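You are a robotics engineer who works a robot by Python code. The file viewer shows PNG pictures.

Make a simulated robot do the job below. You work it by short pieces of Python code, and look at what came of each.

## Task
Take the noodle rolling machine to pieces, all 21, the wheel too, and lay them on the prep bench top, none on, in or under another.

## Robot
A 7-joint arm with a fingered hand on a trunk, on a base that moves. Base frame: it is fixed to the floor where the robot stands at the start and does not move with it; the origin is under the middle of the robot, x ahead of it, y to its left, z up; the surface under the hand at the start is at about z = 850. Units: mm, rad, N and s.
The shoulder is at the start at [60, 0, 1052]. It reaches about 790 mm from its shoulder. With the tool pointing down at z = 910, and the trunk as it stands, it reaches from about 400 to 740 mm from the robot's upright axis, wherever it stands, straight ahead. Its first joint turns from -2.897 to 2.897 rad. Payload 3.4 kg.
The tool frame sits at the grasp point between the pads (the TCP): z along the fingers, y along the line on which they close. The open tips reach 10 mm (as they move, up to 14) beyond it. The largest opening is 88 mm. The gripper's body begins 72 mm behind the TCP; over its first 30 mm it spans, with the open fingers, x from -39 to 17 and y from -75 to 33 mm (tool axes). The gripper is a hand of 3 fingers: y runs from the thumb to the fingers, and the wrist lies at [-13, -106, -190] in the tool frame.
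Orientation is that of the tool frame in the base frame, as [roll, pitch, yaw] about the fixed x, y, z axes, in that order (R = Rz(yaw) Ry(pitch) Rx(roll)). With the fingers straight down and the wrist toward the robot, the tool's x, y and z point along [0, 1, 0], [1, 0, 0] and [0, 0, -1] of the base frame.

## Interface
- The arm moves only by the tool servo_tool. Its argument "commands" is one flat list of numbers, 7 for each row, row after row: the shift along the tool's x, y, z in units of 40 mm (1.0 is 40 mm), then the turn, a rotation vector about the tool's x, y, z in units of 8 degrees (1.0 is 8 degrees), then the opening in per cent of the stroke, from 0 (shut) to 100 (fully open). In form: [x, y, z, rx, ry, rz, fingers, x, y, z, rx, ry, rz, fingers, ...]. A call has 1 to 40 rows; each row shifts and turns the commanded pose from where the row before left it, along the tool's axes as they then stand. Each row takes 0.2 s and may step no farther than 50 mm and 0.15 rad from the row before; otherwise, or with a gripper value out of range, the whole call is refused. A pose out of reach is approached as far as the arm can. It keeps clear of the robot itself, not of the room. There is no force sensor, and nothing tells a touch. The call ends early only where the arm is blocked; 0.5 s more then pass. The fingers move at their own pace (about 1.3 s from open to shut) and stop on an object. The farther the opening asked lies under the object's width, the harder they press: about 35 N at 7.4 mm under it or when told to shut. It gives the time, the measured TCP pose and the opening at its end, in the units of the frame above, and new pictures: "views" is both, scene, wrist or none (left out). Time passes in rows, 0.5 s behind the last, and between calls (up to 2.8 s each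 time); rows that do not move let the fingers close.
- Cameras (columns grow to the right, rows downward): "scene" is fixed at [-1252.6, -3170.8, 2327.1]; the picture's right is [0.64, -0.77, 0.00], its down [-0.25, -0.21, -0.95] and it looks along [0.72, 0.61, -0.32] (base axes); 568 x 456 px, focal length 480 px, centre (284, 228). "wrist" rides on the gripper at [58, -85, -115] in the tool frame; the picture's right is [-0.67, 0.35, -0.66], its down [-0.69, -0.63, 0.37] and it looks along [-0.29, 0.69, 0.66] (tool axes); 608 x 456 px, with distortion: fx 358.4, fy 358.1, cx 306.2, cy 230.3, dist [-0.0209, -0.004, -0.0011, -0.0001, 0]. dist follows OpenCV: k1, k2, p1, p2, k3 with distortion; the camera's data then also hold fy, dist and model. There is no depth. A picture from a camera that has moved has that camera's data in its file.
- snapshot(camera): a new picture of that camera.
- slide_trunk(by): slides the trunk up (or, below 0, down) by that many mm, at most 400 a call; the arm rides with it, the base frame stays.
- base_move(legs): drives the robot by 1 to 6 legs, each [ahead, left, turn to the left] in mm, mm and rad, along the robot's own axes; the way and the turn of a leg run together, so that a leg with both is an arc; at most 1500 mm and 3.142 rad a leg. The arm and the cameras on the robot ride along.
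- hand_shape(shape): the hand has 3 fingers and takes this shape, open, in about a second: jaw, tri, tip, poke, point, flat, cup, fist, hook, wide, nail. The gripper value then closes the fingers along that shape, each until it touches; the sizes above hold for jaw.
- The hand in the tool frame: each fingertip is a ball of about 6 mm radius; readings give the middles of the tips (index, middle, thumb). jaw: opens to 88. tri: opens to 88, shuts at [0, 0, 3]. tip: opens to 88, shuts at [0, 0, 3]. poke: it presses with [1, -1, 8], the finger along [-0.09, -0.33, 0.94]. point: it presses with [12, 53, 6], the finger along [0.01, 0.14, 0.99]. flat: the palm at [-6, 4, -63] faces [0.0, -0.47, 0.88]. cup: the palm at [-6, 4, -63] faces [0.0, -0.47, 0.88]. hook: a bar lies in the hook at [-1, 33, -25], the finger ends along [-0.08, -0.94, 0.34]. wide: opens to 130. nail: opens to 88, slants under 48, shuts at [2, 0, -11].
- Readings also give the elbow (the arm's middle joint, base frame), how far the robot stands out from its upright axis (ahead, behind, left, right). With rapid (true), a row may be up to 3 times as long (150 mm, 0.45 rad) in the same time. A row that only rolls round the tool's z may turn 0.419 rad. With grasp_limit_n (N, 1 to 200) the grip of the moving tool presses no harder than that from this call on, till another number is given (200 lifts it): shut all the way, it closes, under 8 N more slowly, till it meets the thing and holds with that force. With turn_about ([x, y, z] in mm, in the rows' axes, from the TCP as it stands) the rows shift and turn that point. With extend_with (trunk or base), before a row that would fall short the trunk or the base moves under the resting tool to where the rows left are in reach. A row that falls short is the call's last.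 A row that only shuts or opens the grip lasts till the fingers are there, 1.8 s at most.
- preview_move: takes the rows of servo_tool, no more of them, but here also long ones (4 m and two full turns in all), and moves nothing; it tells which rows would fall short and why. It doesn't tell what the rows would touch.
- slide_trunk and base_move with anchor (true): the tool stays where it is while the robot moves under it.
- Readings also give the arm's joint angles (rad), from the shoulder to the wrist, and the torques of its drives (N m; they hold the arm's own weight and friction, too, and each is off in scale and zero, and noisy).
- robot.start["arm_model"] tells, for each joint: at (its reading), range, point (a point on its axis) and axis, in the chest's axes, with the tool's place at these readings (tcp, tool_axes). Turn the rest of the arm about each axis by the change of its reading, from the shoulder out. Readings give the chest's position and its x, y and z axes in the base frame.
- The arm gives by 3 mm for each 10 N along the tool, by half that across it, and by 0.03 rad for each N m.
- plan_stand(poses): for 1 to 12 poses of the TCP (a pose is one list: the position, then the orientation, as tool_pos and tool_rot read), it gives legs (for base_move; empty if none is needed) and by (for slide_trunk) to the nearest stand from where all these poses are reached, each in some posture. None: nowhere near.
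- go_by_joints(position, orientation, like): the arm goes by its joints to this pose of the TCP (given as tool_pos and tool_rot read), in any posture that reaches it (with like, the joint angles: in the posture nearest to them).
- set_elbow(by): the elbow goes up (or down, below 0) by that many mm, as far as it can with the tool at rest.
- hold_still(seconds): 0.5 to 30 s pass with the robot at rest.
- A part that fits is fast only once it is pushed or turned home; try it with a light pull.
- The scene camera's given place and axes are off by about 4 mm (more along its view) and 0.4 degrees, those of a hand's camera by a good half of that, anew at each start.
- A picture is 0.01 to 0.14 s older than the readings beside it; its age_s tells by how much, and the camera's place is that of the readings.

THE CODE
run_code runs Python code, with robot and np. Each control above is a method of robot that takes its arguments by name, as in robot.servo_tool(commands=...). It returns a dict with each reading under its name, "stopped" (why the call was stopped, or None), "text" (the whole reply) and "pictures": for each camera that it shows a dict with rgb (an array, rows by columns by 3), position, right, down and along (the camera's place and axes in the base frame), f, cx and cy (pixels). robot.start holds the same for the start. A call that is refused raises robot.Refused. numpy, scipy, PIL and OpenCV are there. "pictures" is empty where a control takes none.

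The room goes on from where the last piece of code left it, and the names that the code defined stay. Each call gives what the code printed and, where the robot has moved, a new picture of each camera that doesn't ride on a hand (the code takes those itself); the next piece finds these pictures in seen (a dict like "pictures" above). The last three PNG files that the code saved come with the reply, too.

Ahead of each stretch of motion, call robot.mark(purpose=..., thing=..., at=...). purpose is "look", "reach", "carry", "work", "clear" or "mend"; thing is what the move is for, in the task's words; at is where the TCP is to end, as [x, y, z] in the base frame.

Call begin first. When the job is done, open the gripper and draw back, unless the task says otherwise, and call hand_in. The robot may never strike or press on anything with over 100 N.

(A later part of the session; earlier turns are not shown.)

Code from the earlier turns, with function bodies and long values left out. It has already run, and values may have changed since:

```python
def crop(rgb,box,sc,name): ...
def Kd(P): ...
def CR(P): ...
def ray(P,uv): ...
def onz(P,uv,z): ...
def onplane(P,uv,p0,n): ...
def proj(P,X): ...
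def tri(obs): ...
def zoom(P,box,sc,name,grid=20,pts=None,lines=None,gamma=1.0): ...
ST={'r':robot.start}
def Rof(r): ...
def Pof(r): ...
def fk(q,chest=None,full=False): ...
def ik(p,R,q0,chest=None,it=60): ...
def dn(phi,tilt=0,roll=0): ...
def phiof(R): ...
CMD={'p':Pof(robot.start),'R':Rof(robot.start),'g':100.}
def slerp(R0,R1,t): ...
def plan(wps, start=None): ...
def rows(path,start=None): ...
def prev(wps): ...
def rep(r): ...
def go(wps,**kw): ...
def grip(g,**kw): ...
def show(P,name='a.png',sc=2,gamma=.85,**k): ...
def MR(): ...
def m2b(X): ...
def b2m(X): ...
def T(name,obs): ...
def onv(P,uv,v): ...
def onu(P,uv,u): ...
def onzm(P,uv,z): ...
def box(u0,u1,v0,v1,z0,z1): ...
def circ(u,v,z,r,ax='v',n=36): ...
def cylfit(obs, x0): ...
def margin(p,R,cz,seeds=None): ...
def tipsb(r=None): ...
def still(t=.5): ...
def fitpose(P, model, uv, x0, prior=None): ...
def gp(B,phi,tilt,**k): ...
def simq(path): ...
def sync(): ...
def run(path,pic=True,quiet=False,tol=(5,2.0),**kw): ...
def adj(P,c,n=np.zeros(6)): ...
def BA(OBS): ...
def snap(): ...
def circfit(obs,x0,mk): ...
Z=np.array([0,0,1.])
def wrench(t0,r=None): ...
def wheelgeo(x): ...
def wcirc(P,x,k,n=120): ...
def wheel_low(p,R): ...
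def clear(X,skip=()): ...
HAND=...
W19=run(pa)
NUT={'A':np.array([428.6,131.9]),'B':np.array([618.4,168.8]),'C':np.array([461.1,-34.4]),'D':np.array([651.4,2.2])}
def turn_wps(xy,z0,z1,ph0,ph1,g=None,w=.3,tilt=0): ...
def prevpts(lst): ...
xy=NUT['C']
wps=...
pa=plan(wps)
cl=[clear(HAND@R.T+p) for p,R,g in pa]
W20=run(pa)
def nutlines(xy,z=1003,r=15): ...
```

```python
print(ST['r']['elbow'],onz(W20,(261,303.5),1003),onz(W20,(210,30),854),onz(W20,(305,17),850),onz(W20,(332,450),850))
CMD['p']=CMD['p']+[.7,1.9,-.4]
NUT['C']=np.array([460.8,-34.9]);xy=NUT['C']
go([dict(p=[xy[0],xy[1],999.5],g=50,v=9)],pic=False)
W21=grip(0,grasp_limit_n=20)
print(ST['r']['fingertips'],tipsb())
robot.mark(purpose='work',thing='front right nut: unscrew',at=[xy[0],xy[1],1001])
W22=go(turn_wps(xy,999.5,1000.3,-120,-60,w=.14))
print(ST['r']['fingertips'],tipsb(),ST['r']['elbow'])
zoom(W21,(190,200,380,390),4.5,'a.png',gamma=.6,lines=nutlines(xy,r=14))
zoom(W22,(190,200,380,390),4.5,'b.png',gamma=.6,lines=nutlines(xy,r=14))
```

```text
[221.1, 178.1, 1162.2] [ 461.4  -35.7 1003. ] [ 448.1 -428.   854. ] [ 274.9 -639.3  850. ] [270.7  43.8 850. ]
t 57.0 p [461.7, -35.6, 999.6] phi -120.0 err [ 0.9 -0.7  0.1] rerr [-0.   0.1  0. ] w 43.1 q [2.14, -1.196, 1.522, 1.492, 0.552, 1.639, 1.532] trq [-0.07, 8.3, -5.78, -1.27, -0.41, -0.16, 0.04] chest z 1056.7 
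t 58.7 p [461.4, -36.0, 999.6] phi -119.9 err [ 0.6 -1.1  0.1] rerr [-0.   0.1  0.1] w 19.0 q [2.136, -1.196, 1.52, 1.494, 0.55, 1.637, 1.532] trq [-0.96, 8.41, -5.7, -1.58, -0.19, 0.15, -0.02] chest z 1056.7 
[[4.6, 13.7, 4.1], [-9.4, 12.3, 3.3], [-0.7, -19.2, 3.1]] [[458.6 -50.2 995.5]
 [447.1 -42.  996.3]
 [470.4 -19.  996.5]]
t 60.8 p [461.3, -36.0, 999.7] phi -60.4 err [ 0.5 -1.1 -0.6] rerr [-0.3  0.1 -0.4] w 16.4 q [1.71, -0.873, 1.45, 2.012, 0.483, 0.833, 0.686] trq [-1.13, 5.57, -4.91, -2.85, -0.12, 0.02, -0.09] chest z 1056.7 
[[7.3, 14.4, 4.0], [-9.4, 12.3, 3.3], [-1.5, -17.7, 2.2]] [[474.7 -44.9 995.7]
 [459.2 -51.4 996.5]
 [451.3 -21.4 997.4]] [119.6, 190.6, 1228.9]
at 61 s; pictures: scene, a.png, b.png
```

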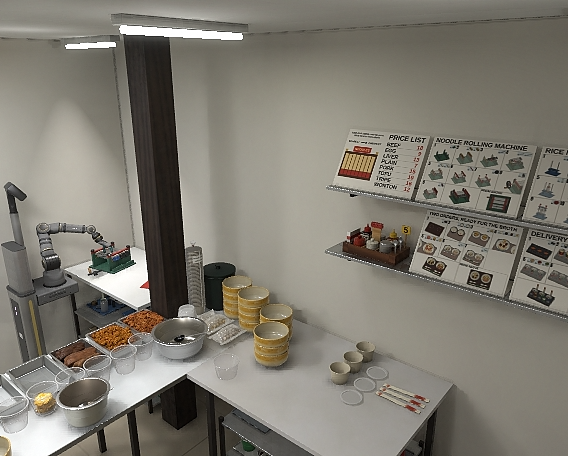

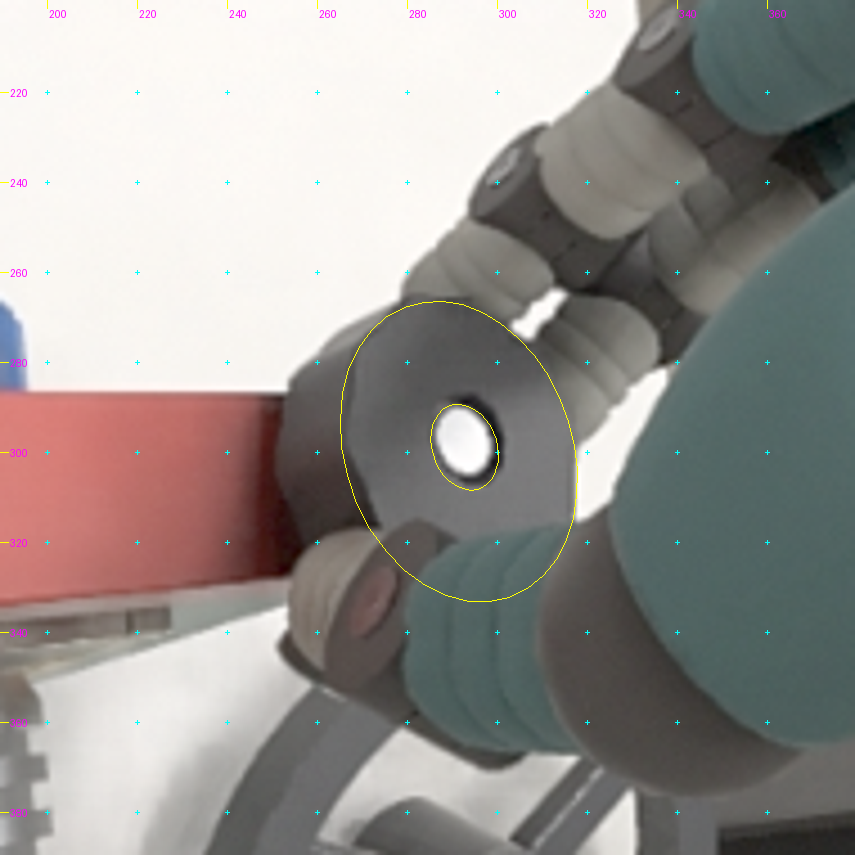

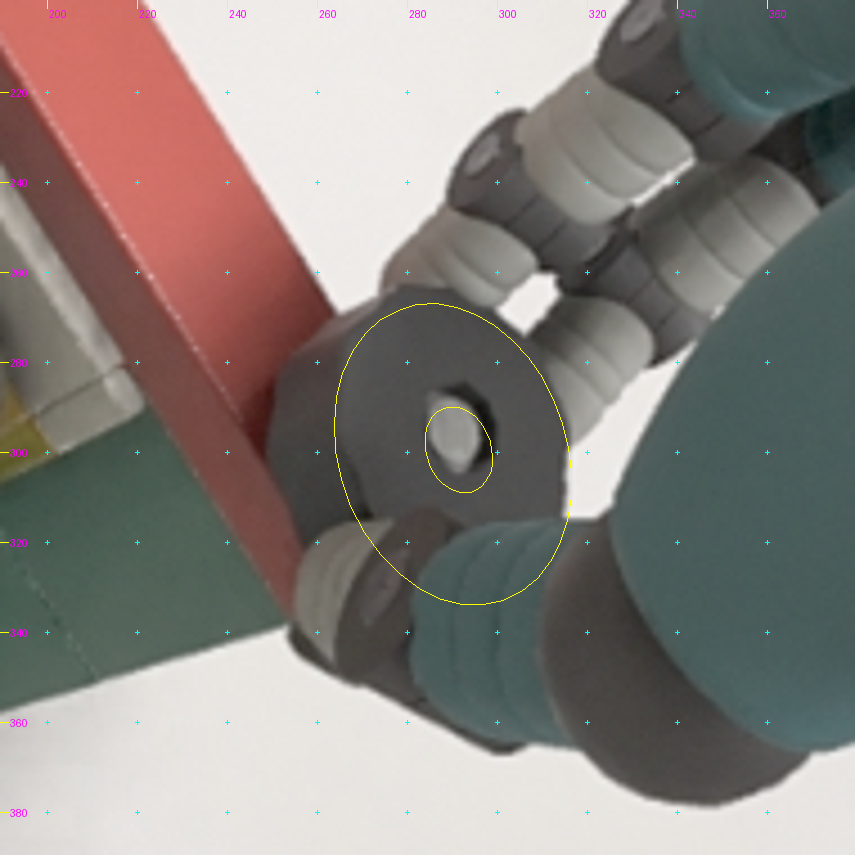

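```python
try:
    W23=go(turn_wps(xy,1000.3,1002,-60,60,w=.21))
except robot.Refused as e:
    print('refused',e);W23=go(turn_wps(xy,1000.3,1002,-60,60,w=.145))
print(ST['r']['fingertips'],tipsb(),ST['r']['elbow'])
zoom(W23,(190,200,380,390),4.5,'b.png',gamma=.6,lines=nutlines(xy,r=14))
```

```text
t 63.4 p [462.2, -35.3, 1000.4] phi 60.1 err [ 1.4 -0.4 -1.6] rerr [ 0.  -0.1  0.1] w 16.4 q [1.038, 0.307, 0.78, 1.817, 0.497, 1.004, -1.597] trq [1.01, -5.86, 0.7, -3.94, 0.01, 0.94, 0.06] chest z 1056.2 
[[0.4, 15.5, 3.9], [-9.7, 12.1, 3.1], [2.4, -16.4, 1.7]] [[469.6 -21.7 996.5]
 [476.6 -29.7 997.3]
 [451.9 -48.3 998.7]] [131.0, -75.5, 1298.5]
at 63 s; pictures: scene, b.png
```

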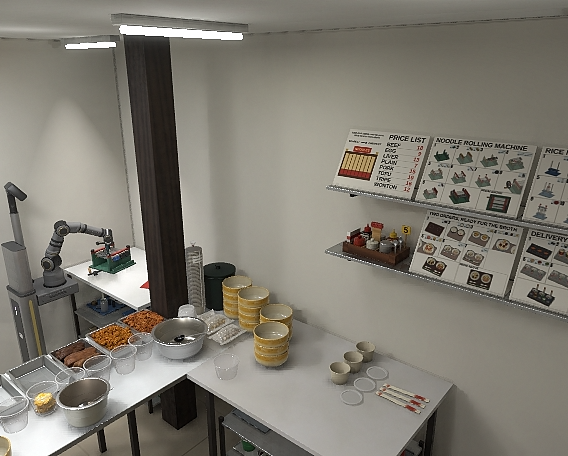

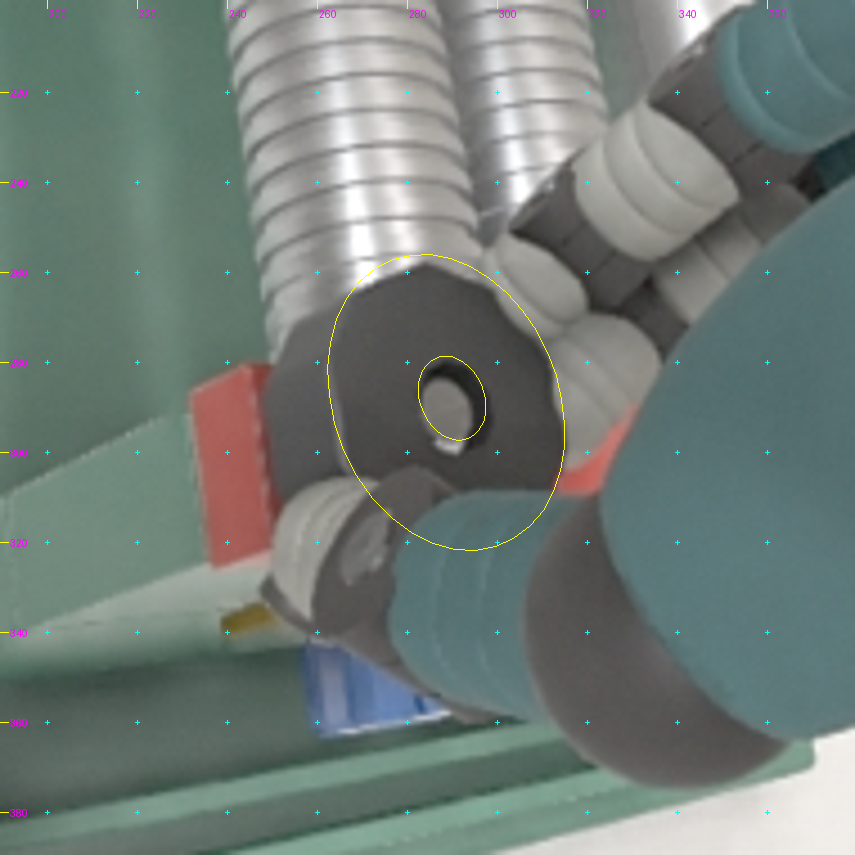

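```python
t0=ST['r']['joint torques']
W24=go([dict(p=[xy[0],xy[1],1005.5],R=dn(66),v=1.5)])
print(ST['r']['fingertips'],tipsb(),wrench(t0))
zoom(W23,(230,240,330,340),8,'a.png',gamma=.5,grid=10)
zoom(W24,(230,240,330,340),8,'b.png',gamma=.5,grid=10)
zoom(W22,(230,240,330,340),8,'c.png',gamma=.5,grid=10)
```

```text
t 64.6 p [462.8, -34.3, 1001.7] phi 65.9 err [ 2.   0.6 -3.8] rerr [-0.1  0.2 -0.1] w 16.4 q [1.019, 0.351, 0.784, 1.766, 0.45, 1.072, -1.641] trq [1.25, -7.91, 0.68, -7.62, 0.72, 0.54, 0.0] chest z 1057.7 
[[2.2, 16.0, 4.9], [-10.1, 13.5, 2.5], [-2.0, -17.6, 2.5]] [[467.3 -18.8 996.7]
 [477.5 -26.1 999.1]
 [457.4 -51.2 999.3]] [ 2.3 -1.8  8.7]
at 65 s; pictures: scene, a.png, b.png, c.png
```

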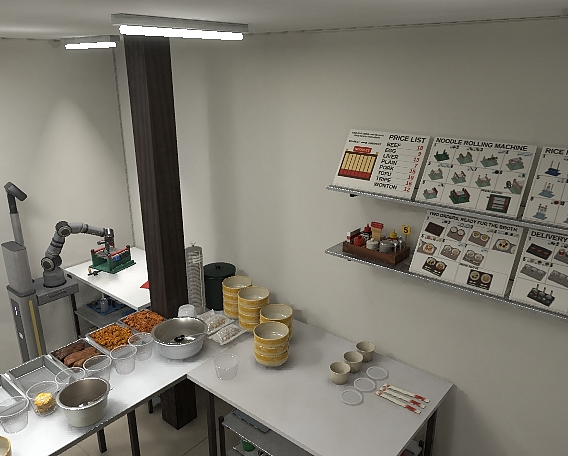

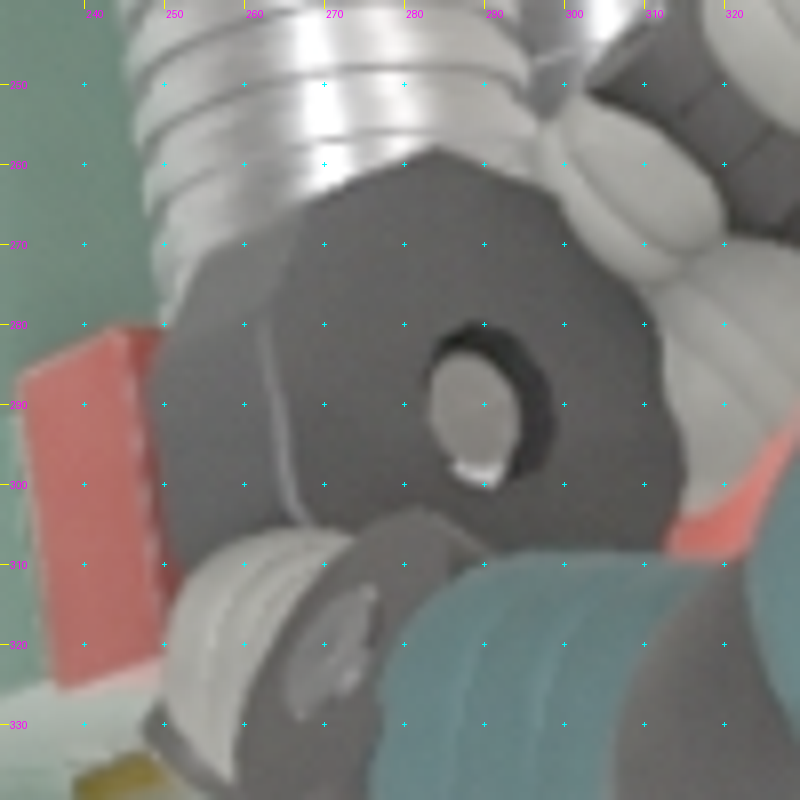

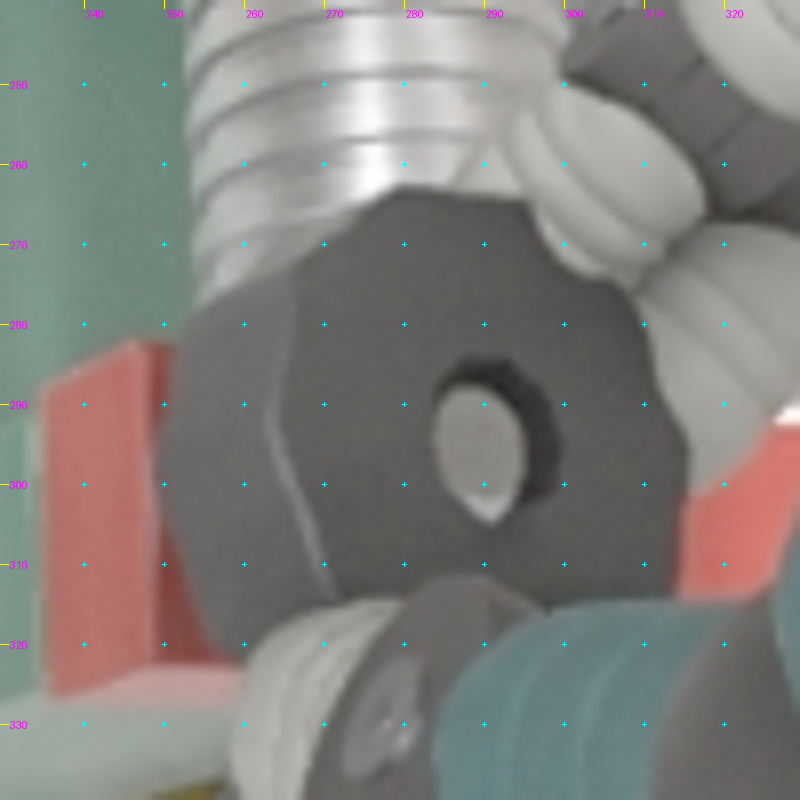

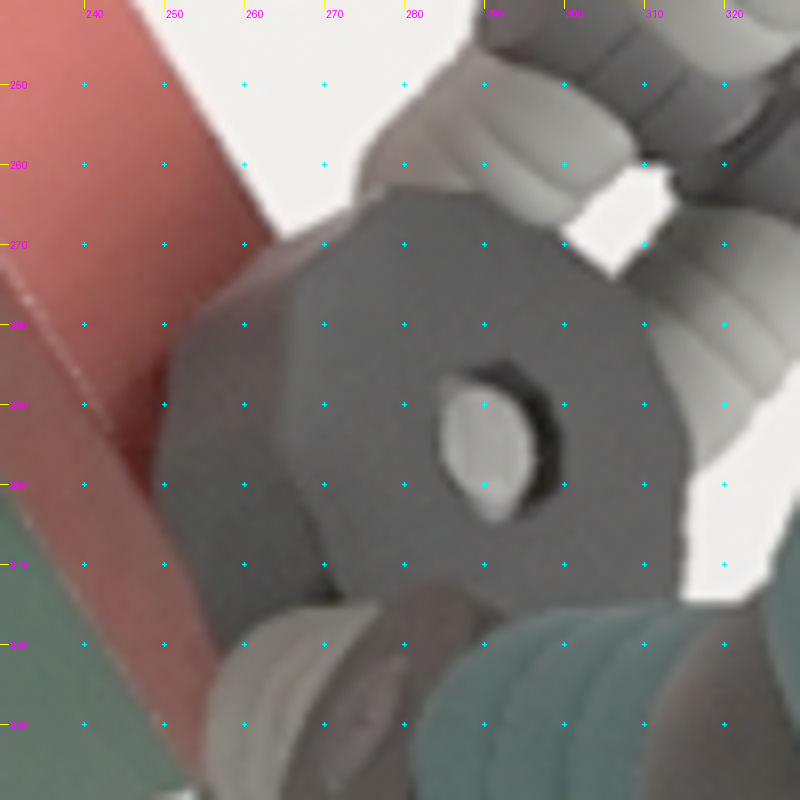

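```python
wps=turn_wps(xy,1002.5,1003,66,160,w=.21)
print(prev(wps)[:200])
W25=go(wps)
print(ST['r']['fingertips'],tipsb(),ST['r']['elbow'])
zoom(W25,(210,220,350,360),6,'a.png',gamma=.5,grid=10,lines=nutlines(xy,r=14))
```

```text
every row is in reach
fingertips at the last pose, as now bent (base frame): [[445.0, -32.0, 999.0], [452.0, -22.0, 1000.0], [477.0, -39.0, 1001.0]]
t 66.8 p [461.1, -33.2, 1001.0] phi 160.1 err [ 0.3  1.7 -2. ] rerr [0.3 0.2 0.1] w 13.2 q [0.559, 0.874, 0.848, 1.07, -0.283, 1.995, -2.578] trq [2.09, -12.46, 0.93, -5.31, -0.98, 0.92, 0.16] chest z 1057.8 
[[9.3, 12.6, 3.5], [-10.6, 12.9, 4.2], [-5.3, -16.7, 2.1]] [[446.1 -37.6 997.5]
 [452.6 -18.8 996.9]
 [478.6 -33.9 998.8]] [255.8, -90.7, 1204.6]
at 67 s; pictures: scene, a.png
```

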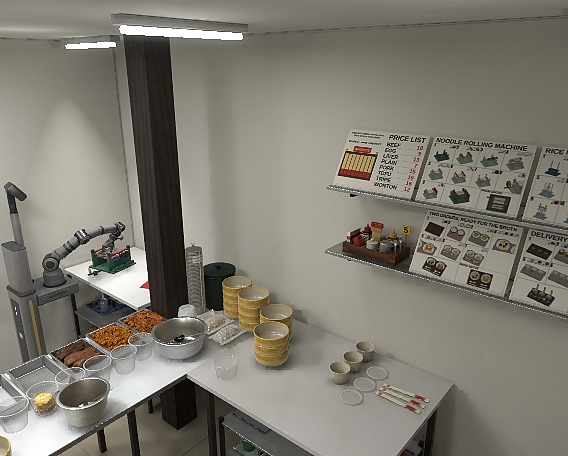

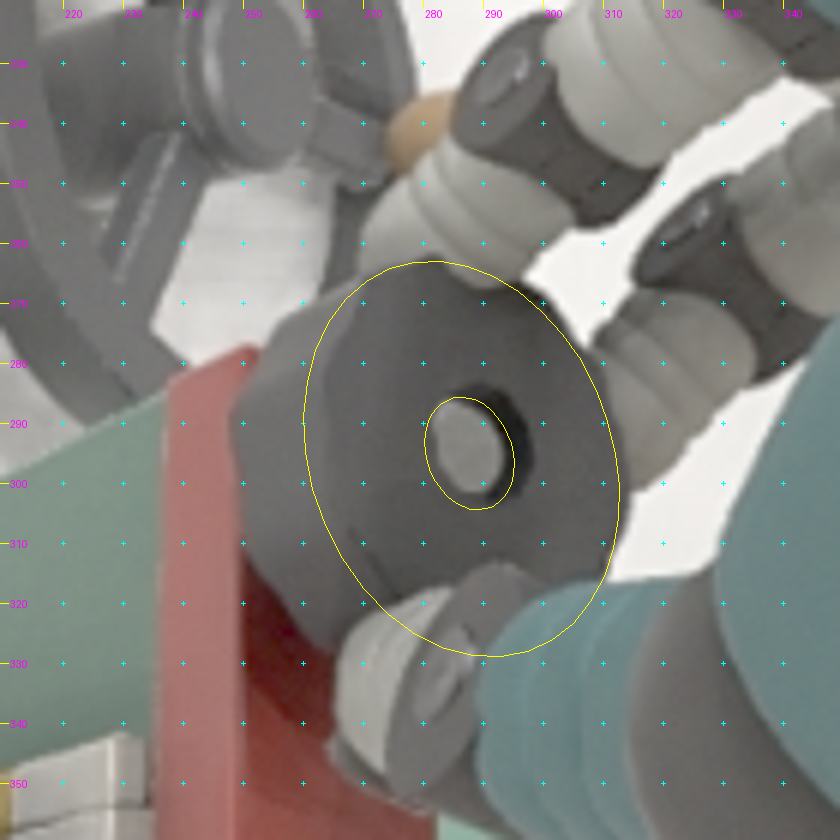

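```python
t0=ST['r']['joint torques']
W26=go([dict(p=[xy[0],xy[1]-.5,1006],v=1.5)],tol=(8,3))
print(ST['r']['fingertips'],tipsb(),wrench(t0))
zoom(W26,(210,220,350,360),6,'a.png',gamma=.5,grid=10,lines=nutlines(xy,r=14))
```

```text
t 67.7 p [462.1, -32.5, 1001.6] phi 160.4 err [ 1.3  2.9 -4.4] rerr [0.3 0.2 0.4] w 13.2 q [0.559, 0.873, 0.848, 1.07, -0.284, 1.995, -2.58] trq [4.13, -13.95, 0.83, -6.12, -1.28, 1.9, 0.33] chest z 1056.3 
[[6.8, 15.3, 4.7], [-10.4, 11.7, 4.4], [-0.4, -16.5, 2.8]] [[445.4 -33.7 996.9]
 [454.6 -18.8 997.3]
 [477.8 -37.6 998.7]] [-2.  -3.3  4.7]
at 68 s; pictures: scene, a.png
```

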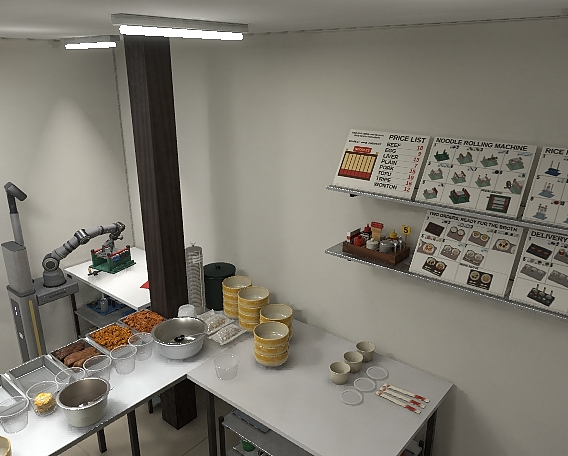

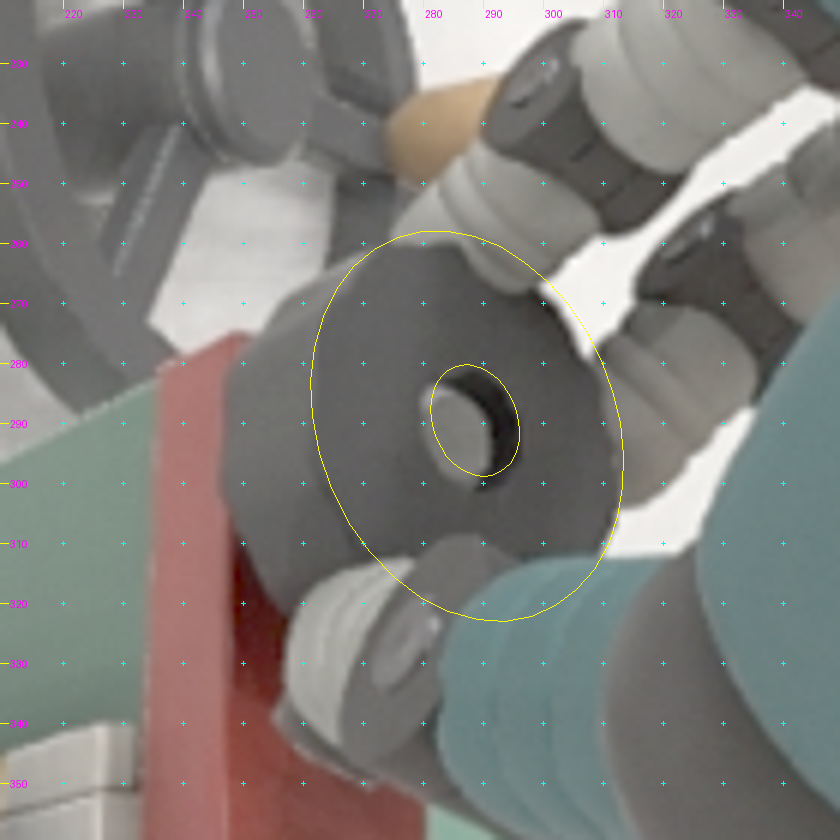

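```python
LOG=[]
_rep=rep
def rep(r): LOG.append(r);_rep(r)
def regrip(xy,z,ph0,ph1,g=55,lim=20):
    pa=[(np.array([xy[0],xy[1],z]),CMD['R'],g),(np.array([xy[0],xy[1],z]),CMD['R'],g)]
    st=dict(p=pa[-1][0],R=pa[-1][1],g=g)
    pa+=plan([dict(w,b=0) for w in turn_wps(xy,z,z,ph0,ph1,w=.3)],st)
    run(pa,pic=False)
    return grip(0,grasp_limit_n=lim)
W27=regrip(xy,1001.5,160,-130)
print(ST['r']['fingertips'],ST['r']['elbow'])
W28=go(turn_wps(xy,1002.5,1004,-130,-10,w=.21))
print(ST['r']['fingertips'],ST['r']['elbow'])
zoom(W27,(210,220,350,360),6,'a.png',gamma=.5,grid=10,lines=nutlines(xy,r=14))
zoom(W28,(210,220,350,360),6,'b.png',gamma=.5,grid=10,lines=nutlines(xy,r=14))
```

```text
t 72.6 p [461.2, -35.7, 1001.5] phi -130.1 err [ 0.4 -0.8  0. ] rerr [-0.1  0.2 -0.1] w 47.9 q [2.22, -1.159, 1.588, 1.398, 0.52, 1.744, 1.71] trq [-0.56, 9.38, -5.65, -1.52, -0.46, -0.05, 0.01] chest z 1057.2 
t 74.7 p [460.7, -36.0, 1001.4] phi -130.0 err [-0.1 -1.1 -0.1] rerr [-0.1  0.1 -0. ] w 18.5 q [2.217, -1.157, 1.587, 1.405, 0.518, 1.738, 1.709] trq [-0.41, 9.48, -6.09, -1.63, -0.4, -0.07, -0.03] chest z 1057.2 
[[4.6, 14.9, 3.6], [-9.5, 13.5, 2.9], [0.3, -18.3, 2.2]] [232.9, 172.4, 1160.9]
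t 77.3 p [462.4, -34.6, 1002.4] phi -9.9 err [ 1.6  0.3 -1.6] rerr [-0.2  0.1  0.1] w 17.3 q [1.171, -0.175, 1.009, 2.189, 0.284, 0.41, -0.173] trq [0.55, -1.78, -2.63, -5.25, -0.16, -0.46, -0.13] chest z 1057.2 
[[4.6, 14.9, 3.6], [-8.8, 13.1, 2.8], [1.1, -17.4, 2.3]] [76.9, 35.9, 1317.3]
at 77 s; pictures: scene, a.png, b.png
```

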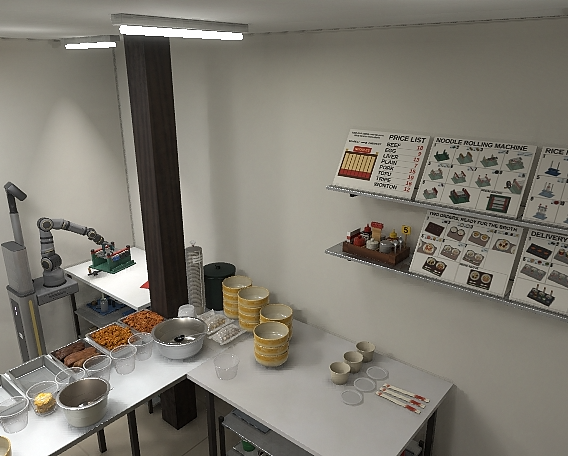

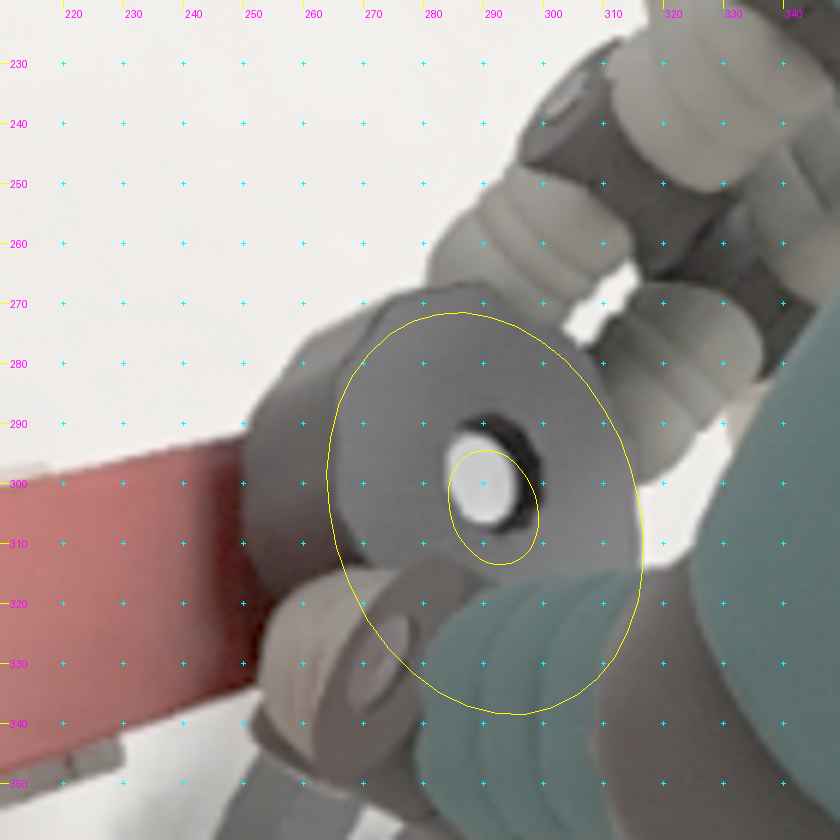

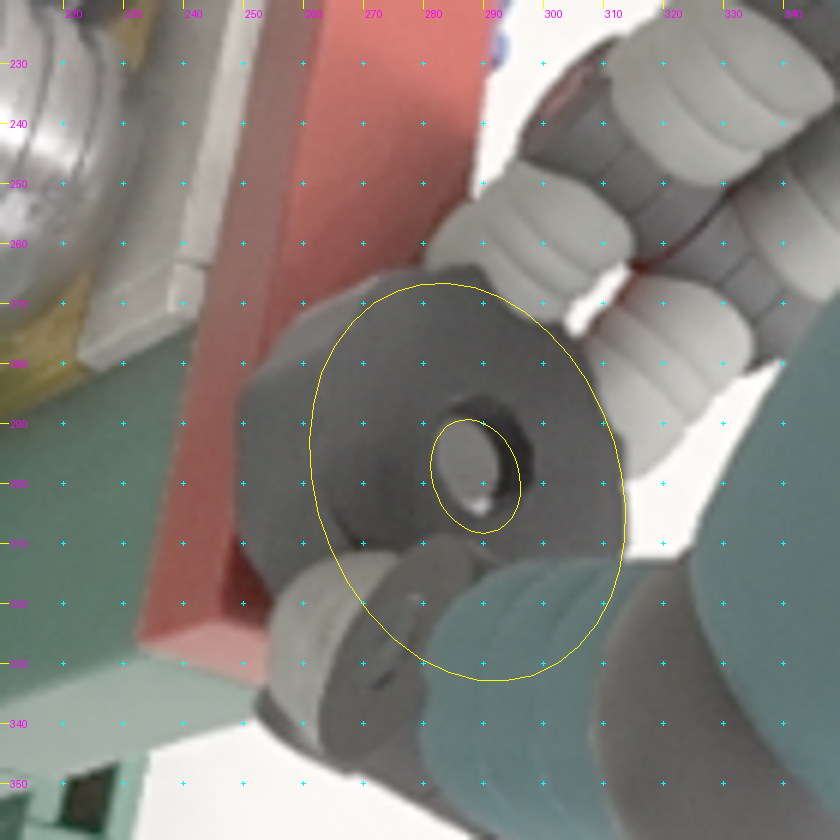

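```python
W29=go(turn_wps(xy+[-.5,0],1004.5,1005.5,-10,80,w=.21))
print(ST['r']['fingertips'],ST['r']['elbow'])
zoom(W29,(210,220,350,360),6,'a.png',gamma=.5,grid=10,lines=nutlines(xy,r=14))
```

```text
t 79.4 p [462.2, -34.5, 1004.3] phi 79.8 err [ 1.9  0.4 -1.2] rerr [-0.   0.1 -0.2] w 17.3 q [0.934, 0.442, 0.733, 1.642, 0.38, 1.23, -1.777] trq [1.33, -8.3, 0.17, -6.2, -0.07, 0.29, -0.05] chest z 1056.7 
[[4.2, 15.9, 2.6], [-9.6, 13.1, 4.2], [-1.6, -17.2, 1.3]] [158.8, -91.6, 1279.2]
at 79 s; pictures: scene, a.png
```

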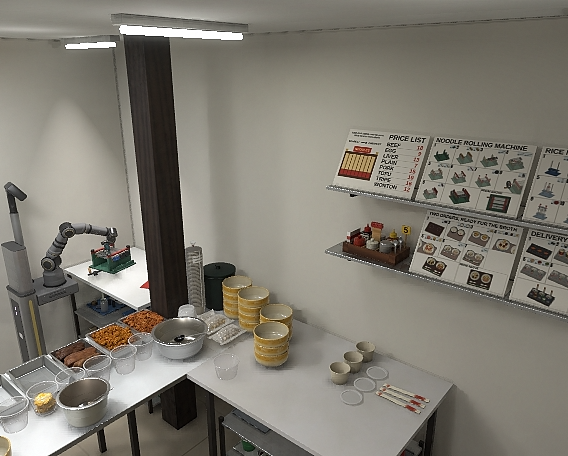

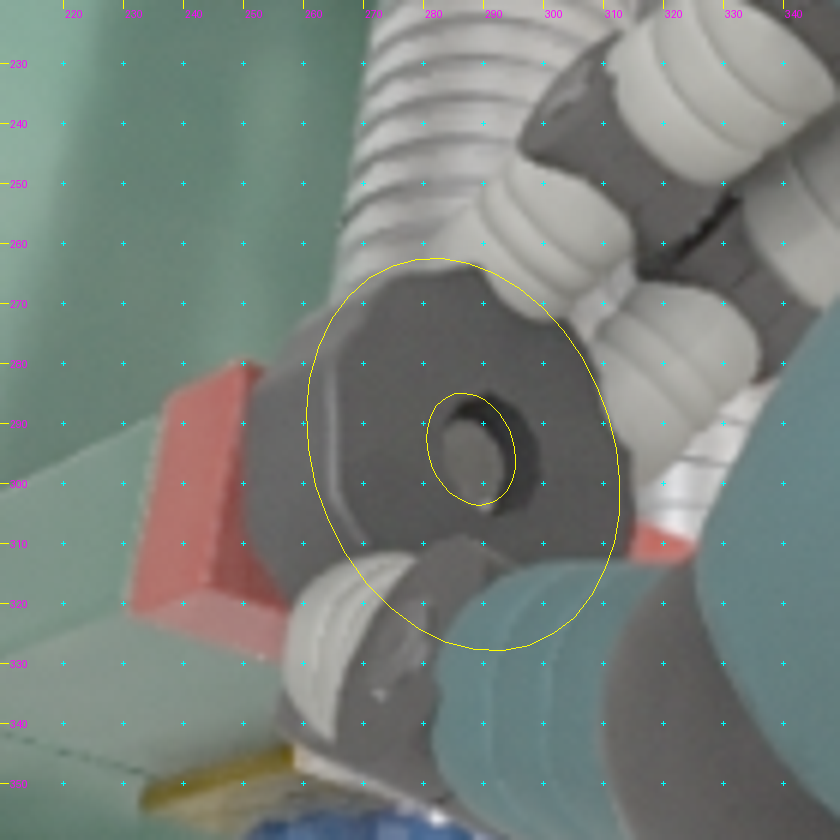

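```python
W30=go(turn_wps(xy+[-.5,0],1006.5,1009,80,160,w=.21),tol=(8,3))
print(ST['r']['fingertips'],ST['r']['elbow'])
zoom(W30,(210,220,350,360),6,'a.png',gamma=.5,grid=10,lines=nutlines(xy,r=14))
```

```text
t 81.6 p [461.4, -34.5, 1003.1] phi 159.9 err [ 1.1  0.4 -5.9] rerr [ 0.3  0.2 -0.1] w 16.8 q [0.543, 0.857, 0.806, 1.065, -0.255, 1.998, -2.595] trq [0.85, -13.58, 2.61, -7.15, -0.24, 1.18, 0.08] chest z 1055.5 
[[4.2, 15.9, 2.6], [-10.1, 13.8, 3.7], [-0.2, -16.4, 1.7]] [256.1, -89.0, 1210.8]
at 82 s; pictures: scene, a.png
```

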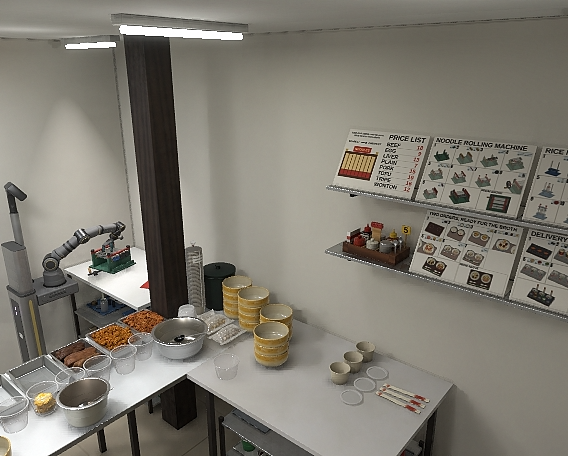

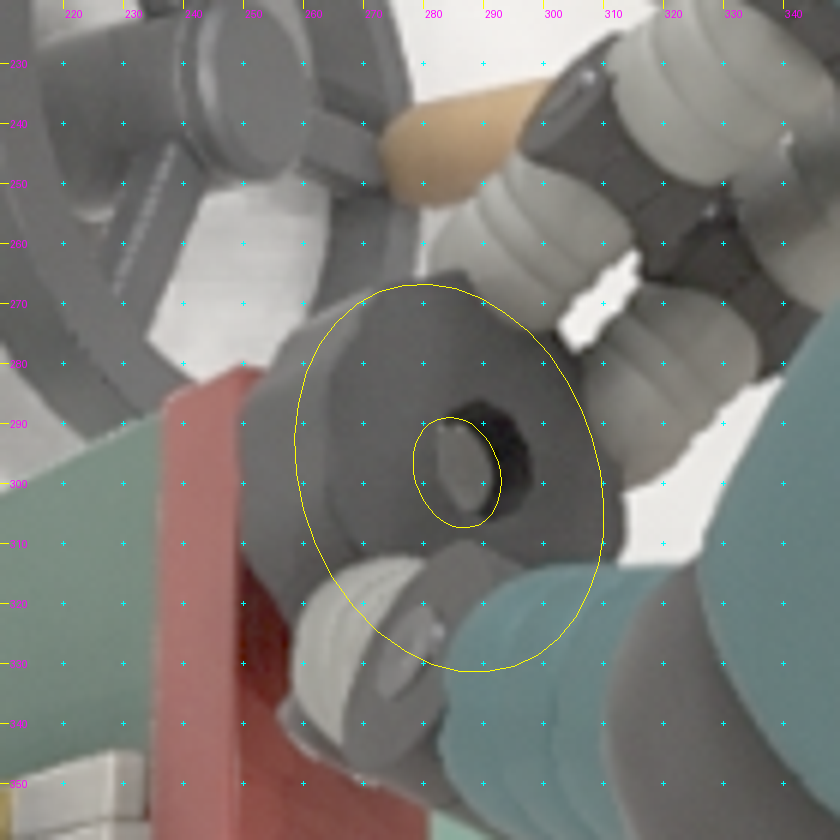

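```python
xy=NUT['C']=np.array([460.5,-34.8])
W31=regrip(xy,1003,160,-140)
def stroke(xy,z,ph0,ph1,lift=4,step=100,w=.21,rate=1.8/360):
    # turn in pieces; the command leads by 'lift' mm; free when the tool has followed it
    ph=ph0;z0=Pof(ST['r'])[2];off=CMD['p'][2]-z0
    while ph<ph1:
        p2=min(ph+step,ph1)
        if ph1-p2<25:p2=ph1
        zt=z+lift+(p2-ph0)*rate
        P=go(turn_wps(xy,CMD['p'][2] if ph>ph0 else zt-1,zt,ph,p2,w=w),tol=(9,3));ph=p2
        lag=zt-Pof(ST['r'])[2]-off;print('   lag %.1f'%lag)
        if lag<1.0: return P,ph,True
    return P,ph,False
W32,ph,free=stroke(xy,1003,-140,160,lift=4,step=150)
print(ph,free)
zoom(W31,(210,220,350,360),6,'a.png',gamma=.5,grid=10,lines=nutlines(xy,r=14))
zoom(W32,(210,220,350,360),6,'b.png',gamma=.5,grid=10,lines=nutlines(xy,r=14))
```

```text
t 86.5 p [460.8, -36.2, 1002.7] phi -140.0 err [ 0.3 -1.4 -0.3] rerr [-0.   0.3  0. ] w 48.0 q [2.306, -1.129, 1.651, 1.309, 0.51, 1.848, 1.876] trq [0.43, 9.56, -5.22, -2.18, -0.34, 0.15, 0.02] chest z 1055.9 
t 88.7 p [460.3, -35.7, 1003.4] phi -139.8 err [-0.2 -0.9  0.4] rerr [0.1 0.3 0.2] w 18.1 q [2.306, -1.129, 1.651, 1.309, 0.51, 1.848, 1.874] trq [-0.66, 9.65, -5.33, -1.69, -0.21, 0.45, -0.03] chest z 1055.9 
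t 92.6 p [461.0, -33.0, 1005.1] phi 9.9 err [ 0.5  1.8 -2.6] rerr [ 0.1  0.  -0.1] w 16.9 q [0.888, -0.077, 0.653, 2.149, 0.597, 0.522, -0.838] trq [2.41, -5.76, -2.75, -8.75, -0.04, -1.26, -0.11] chest z 1055.8 
   lag 3.0
t 96.0 p [459.8, -36.9, 1006.5] phi 159.6 err [-0.7 -2.1 -2. ] rerr [ 0.   0.4 -0.4] w 17.6 q [0.517, 0.834, 0.744, 1.061, -0.22, 2.0, -2.615] trq [-1.62, -12.13, 3.56, -5.9, 0.96, 0.46, -0.07] chest z 1056.0 
   lag 2.4
160 False
at 96 s; pictures: scene, a.png, b.png
```

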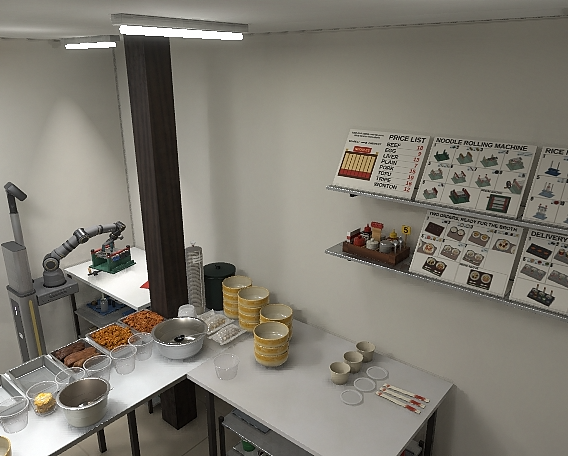

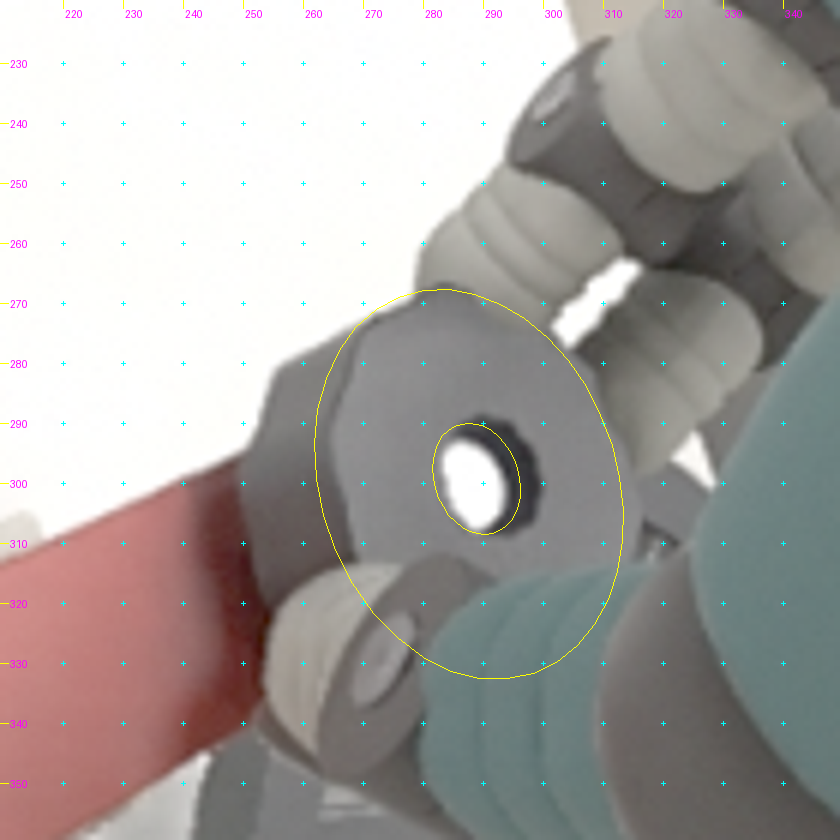

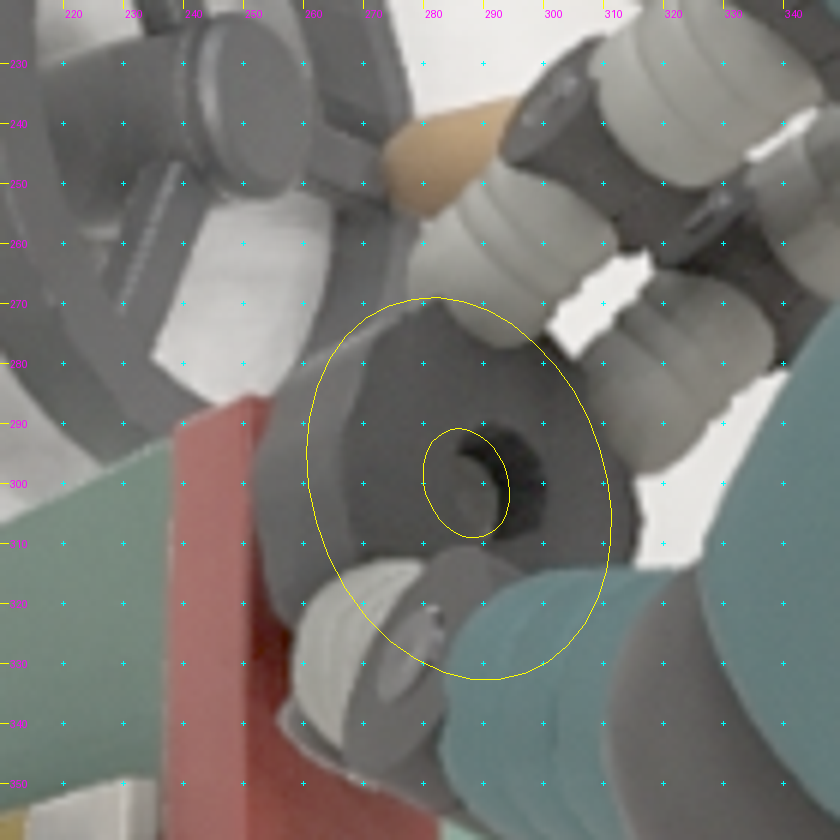

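```python
W33=regrip(xy,1003.5,160,-145)
W34,ph,free=stroke(xy,1003.5,-145,160,lift=3.5,step=153,rate=1.5/360)
print(ph,free)
zoom(W33,(210,220,350,360),6,'a.png',gamma=.5,grid=10,lines=nutlines(xy,r=14))
zoom(W34,(210,220,350,360),6,'b.png',gamma=.5,grid=10,lines=nutlines(xy,r=14))
```

```text
t 100.6 p [460.9, -35.0, 1004.2] phi -145.0 err [ 0.4 -0.2  0.7] rerr [ 0.   0.1 -0. ] w 47.8 q [2.353, -1.087, 1.719, 1.269, 0.483, 1.885, 1.984] trq [-0.45, 9.13, -5.53, -1.99, -0.41, 0.2, 0.04] chest z 1056.6 
t 102.5 p [461.2, -35.0, 1004.4] phi -145.0 err [ 0.7 -0.2  0.9] rerr [-0.1  0.1 -0. ] w 19.9 q [2.353, -1.089, 1.717, 1.269, 0.483, 1.885, 1.984] trq [0.2, 9.24, -5.21, -2.05, -0.56, 0.58, -0.03] chest z 1056.6 
t 106.1 p [460.8, -33.0, 1005.9] phi 8.0 err [ 0.3  1.8 -1.7] rerr [-0.3 -0.   0. ] w 16.9 q [0.81, -0.08, 0.586, 2.152, 0.545, 0.499, -0.761] trq [0.92, -4.49, -2.34, -6.9, 0.06, -0.79, -0.11] chest z 1056.8 
   lag 2.6
t 109.6 p [460.0, -35.7, 1006.1] phi 159.9 err [-0.5 -0.9 -2.2] rerr [ 0.1  0.4 -0.1] w 16.2 q [0.487, 0.819, 0.688, 1.059, -0.19, 1.995, -2.641] trq [-1.22, -10.55, 2.53, -5.18, 0.46, -0.17, -0.13] chest z 1056.4 
   lag 3.1
160 False
at 110 s; pictures: scene, a.png, b.png
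```

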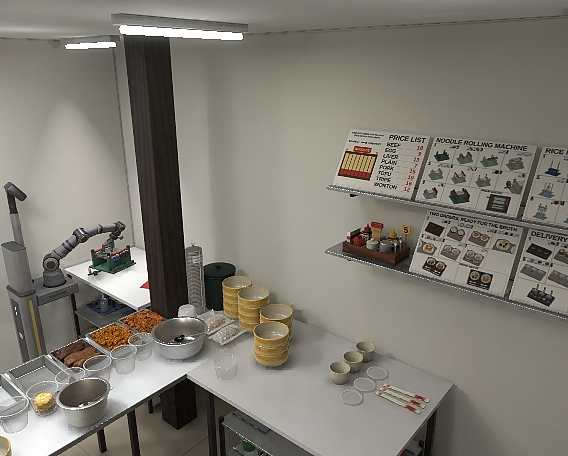

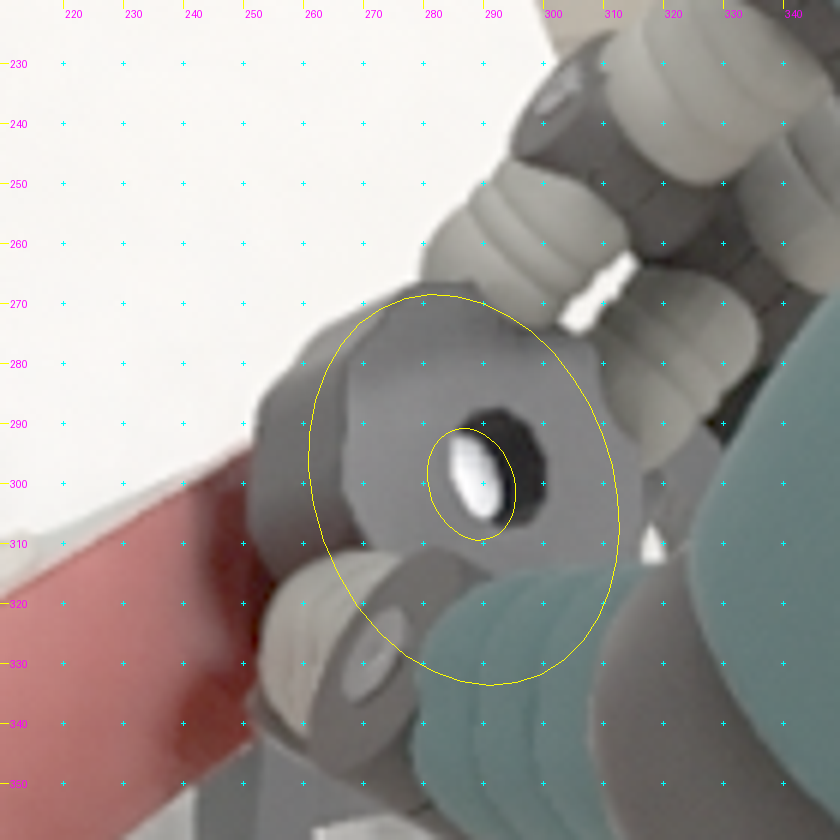

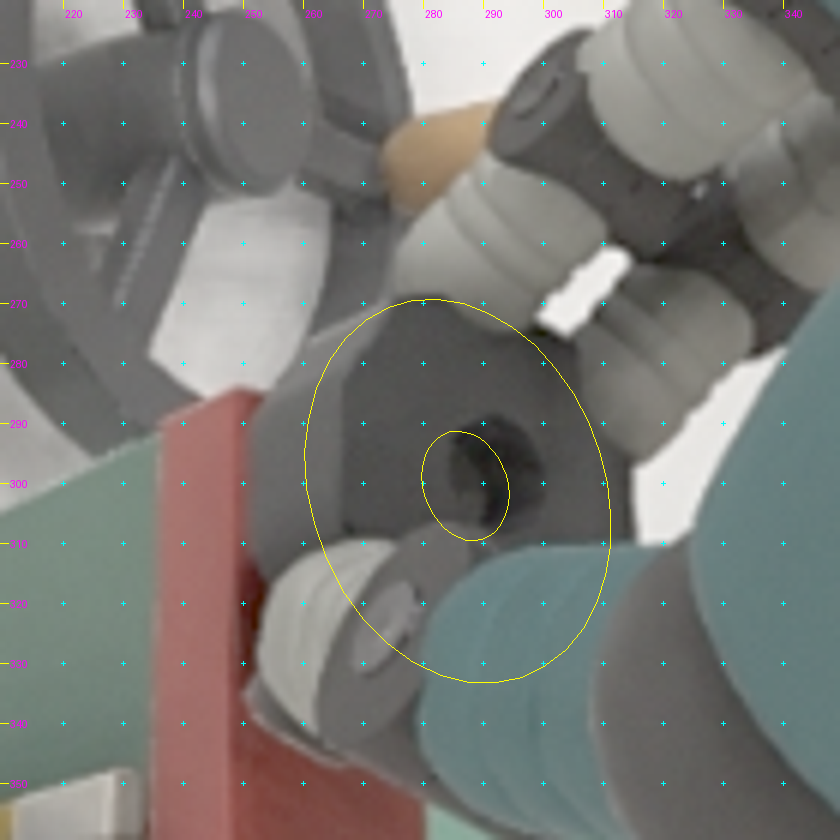

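```python
t0=ST['r']['joint torques']
W35=go([dict(p=[xy[0],xy[1],1012],v=2)],tol=(9,3))
print(wrench(t0))
zoom(W35,(210,220,350,360),6,'b.png',gamma=.5,grid=10,lines=nutlines(xy,r=14))
```

```text
t 110.4 p [460.3, -35.4, 1006.3] phi 160.0 err [-0.2 -0.6 -5.7] rerr [0.  0.4 0. ] w 16.1 q [0.487, 0.817, 0.688, 1.058, -0.19, 1.998, -2.641] trq [-1.57, -13.23, 3.5, -6.97, 0.96, 0.48, -0.05] chest z 1056.2 
[0.5 0.9 7.8]
at 110 s; pictures: scene, b.png
```

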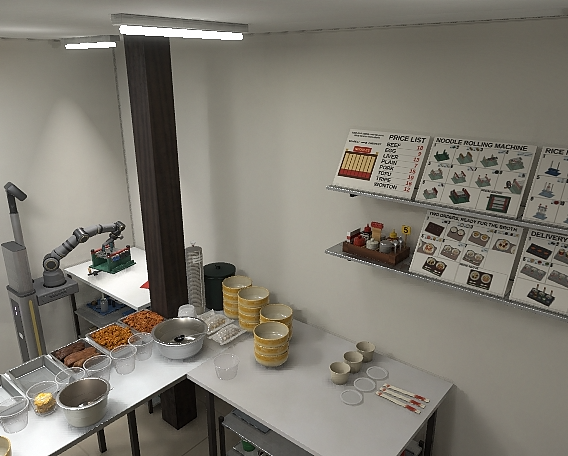

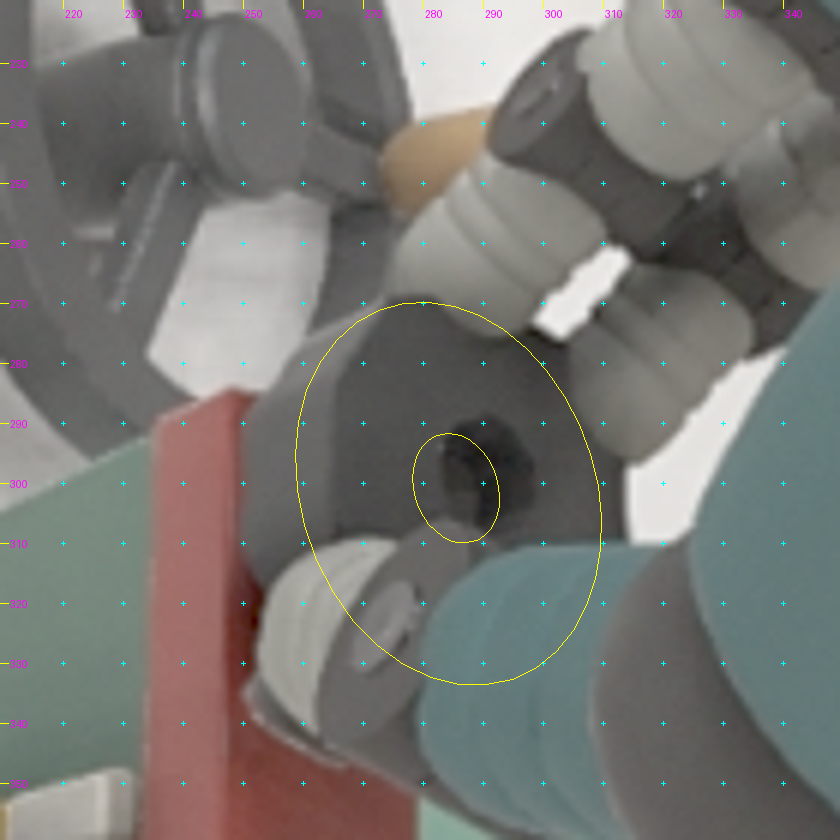

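```python
def stroke2(xy,z,ph0,ph1,lift=4,w=.23,rate=1.3/360):
    z1=z+(ph1-ph0)*rate
    pa=plan(turn_wps(xy,z,z1,ph0,ph1,w=w));n=len(pa)
    pa=[(p+Z*lift*min(1,max(0,(k+1-(n-5))/4)),R,g) for k,(p,R,g) in enumerate(pa)]
    P=run(pa,tol=(9,3));lag=CMD['p'][2]-Pof(ST['r'])[2];print('  lag %.1f'%lag);return P,lag,z1
W36=regrip(xy,1004.5,160,-150)
W37,lag,z1=stroke2(xy,1004.5,-150,145,lift=5)
zoom(W36,(210,220,350,360),6,'a.png',gamma=.5,grid=10,lines=nutlines(xy,r=14))
zoom(W37,(210,220,350,360),6,'b.png',gamma=.5,grid=10,lines=nutlines(xy,r=14))
```

```text
t 116.2 p [460.3, -35.4, 1005.0] phi -150.2 err [-0.2 -0.6  0.5] rerr [ 0.1  0.1 -0.2] w 49.3 q [2.41, -1.021, 1.833, 1.229, 0.429, 1.911, 2.121] trq [0.38, 9.34, -5.13, -2.71, -0.42, 0.27, 0.05] chest z 1056.0 
t 118.5 p [459.4, -35.8, 1004.7] phi -150.2 err [-1.1 -1.   0.2] rerr [ 0.1  0.2 -0.2] w 19.3 q [2.41, -1.021, 1.833, 1.23, 0.429, 1.909, 2.121] trq [-0.42, 9.54, -4.63, -2.06, -0.36, 0.68, -0.06] chest z 1056.1 
t 124.1 p [460.3, -35.9, 1008.8] phi 144.8 err [-0.2 -1.1 -1.8] rerr [-0.   0.2 -0.2] w 18.1 q [0.518, 0.764, 0.607, 1.105, -0.021, 1.909, -2.468] trq [-0.54, -10.08, 1.48, -4.97, 0.22, 0.21, -0.05] chest z 1055.7 
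  lag 1.8
at 124 s; pictures: scene, a.png, b.png
```

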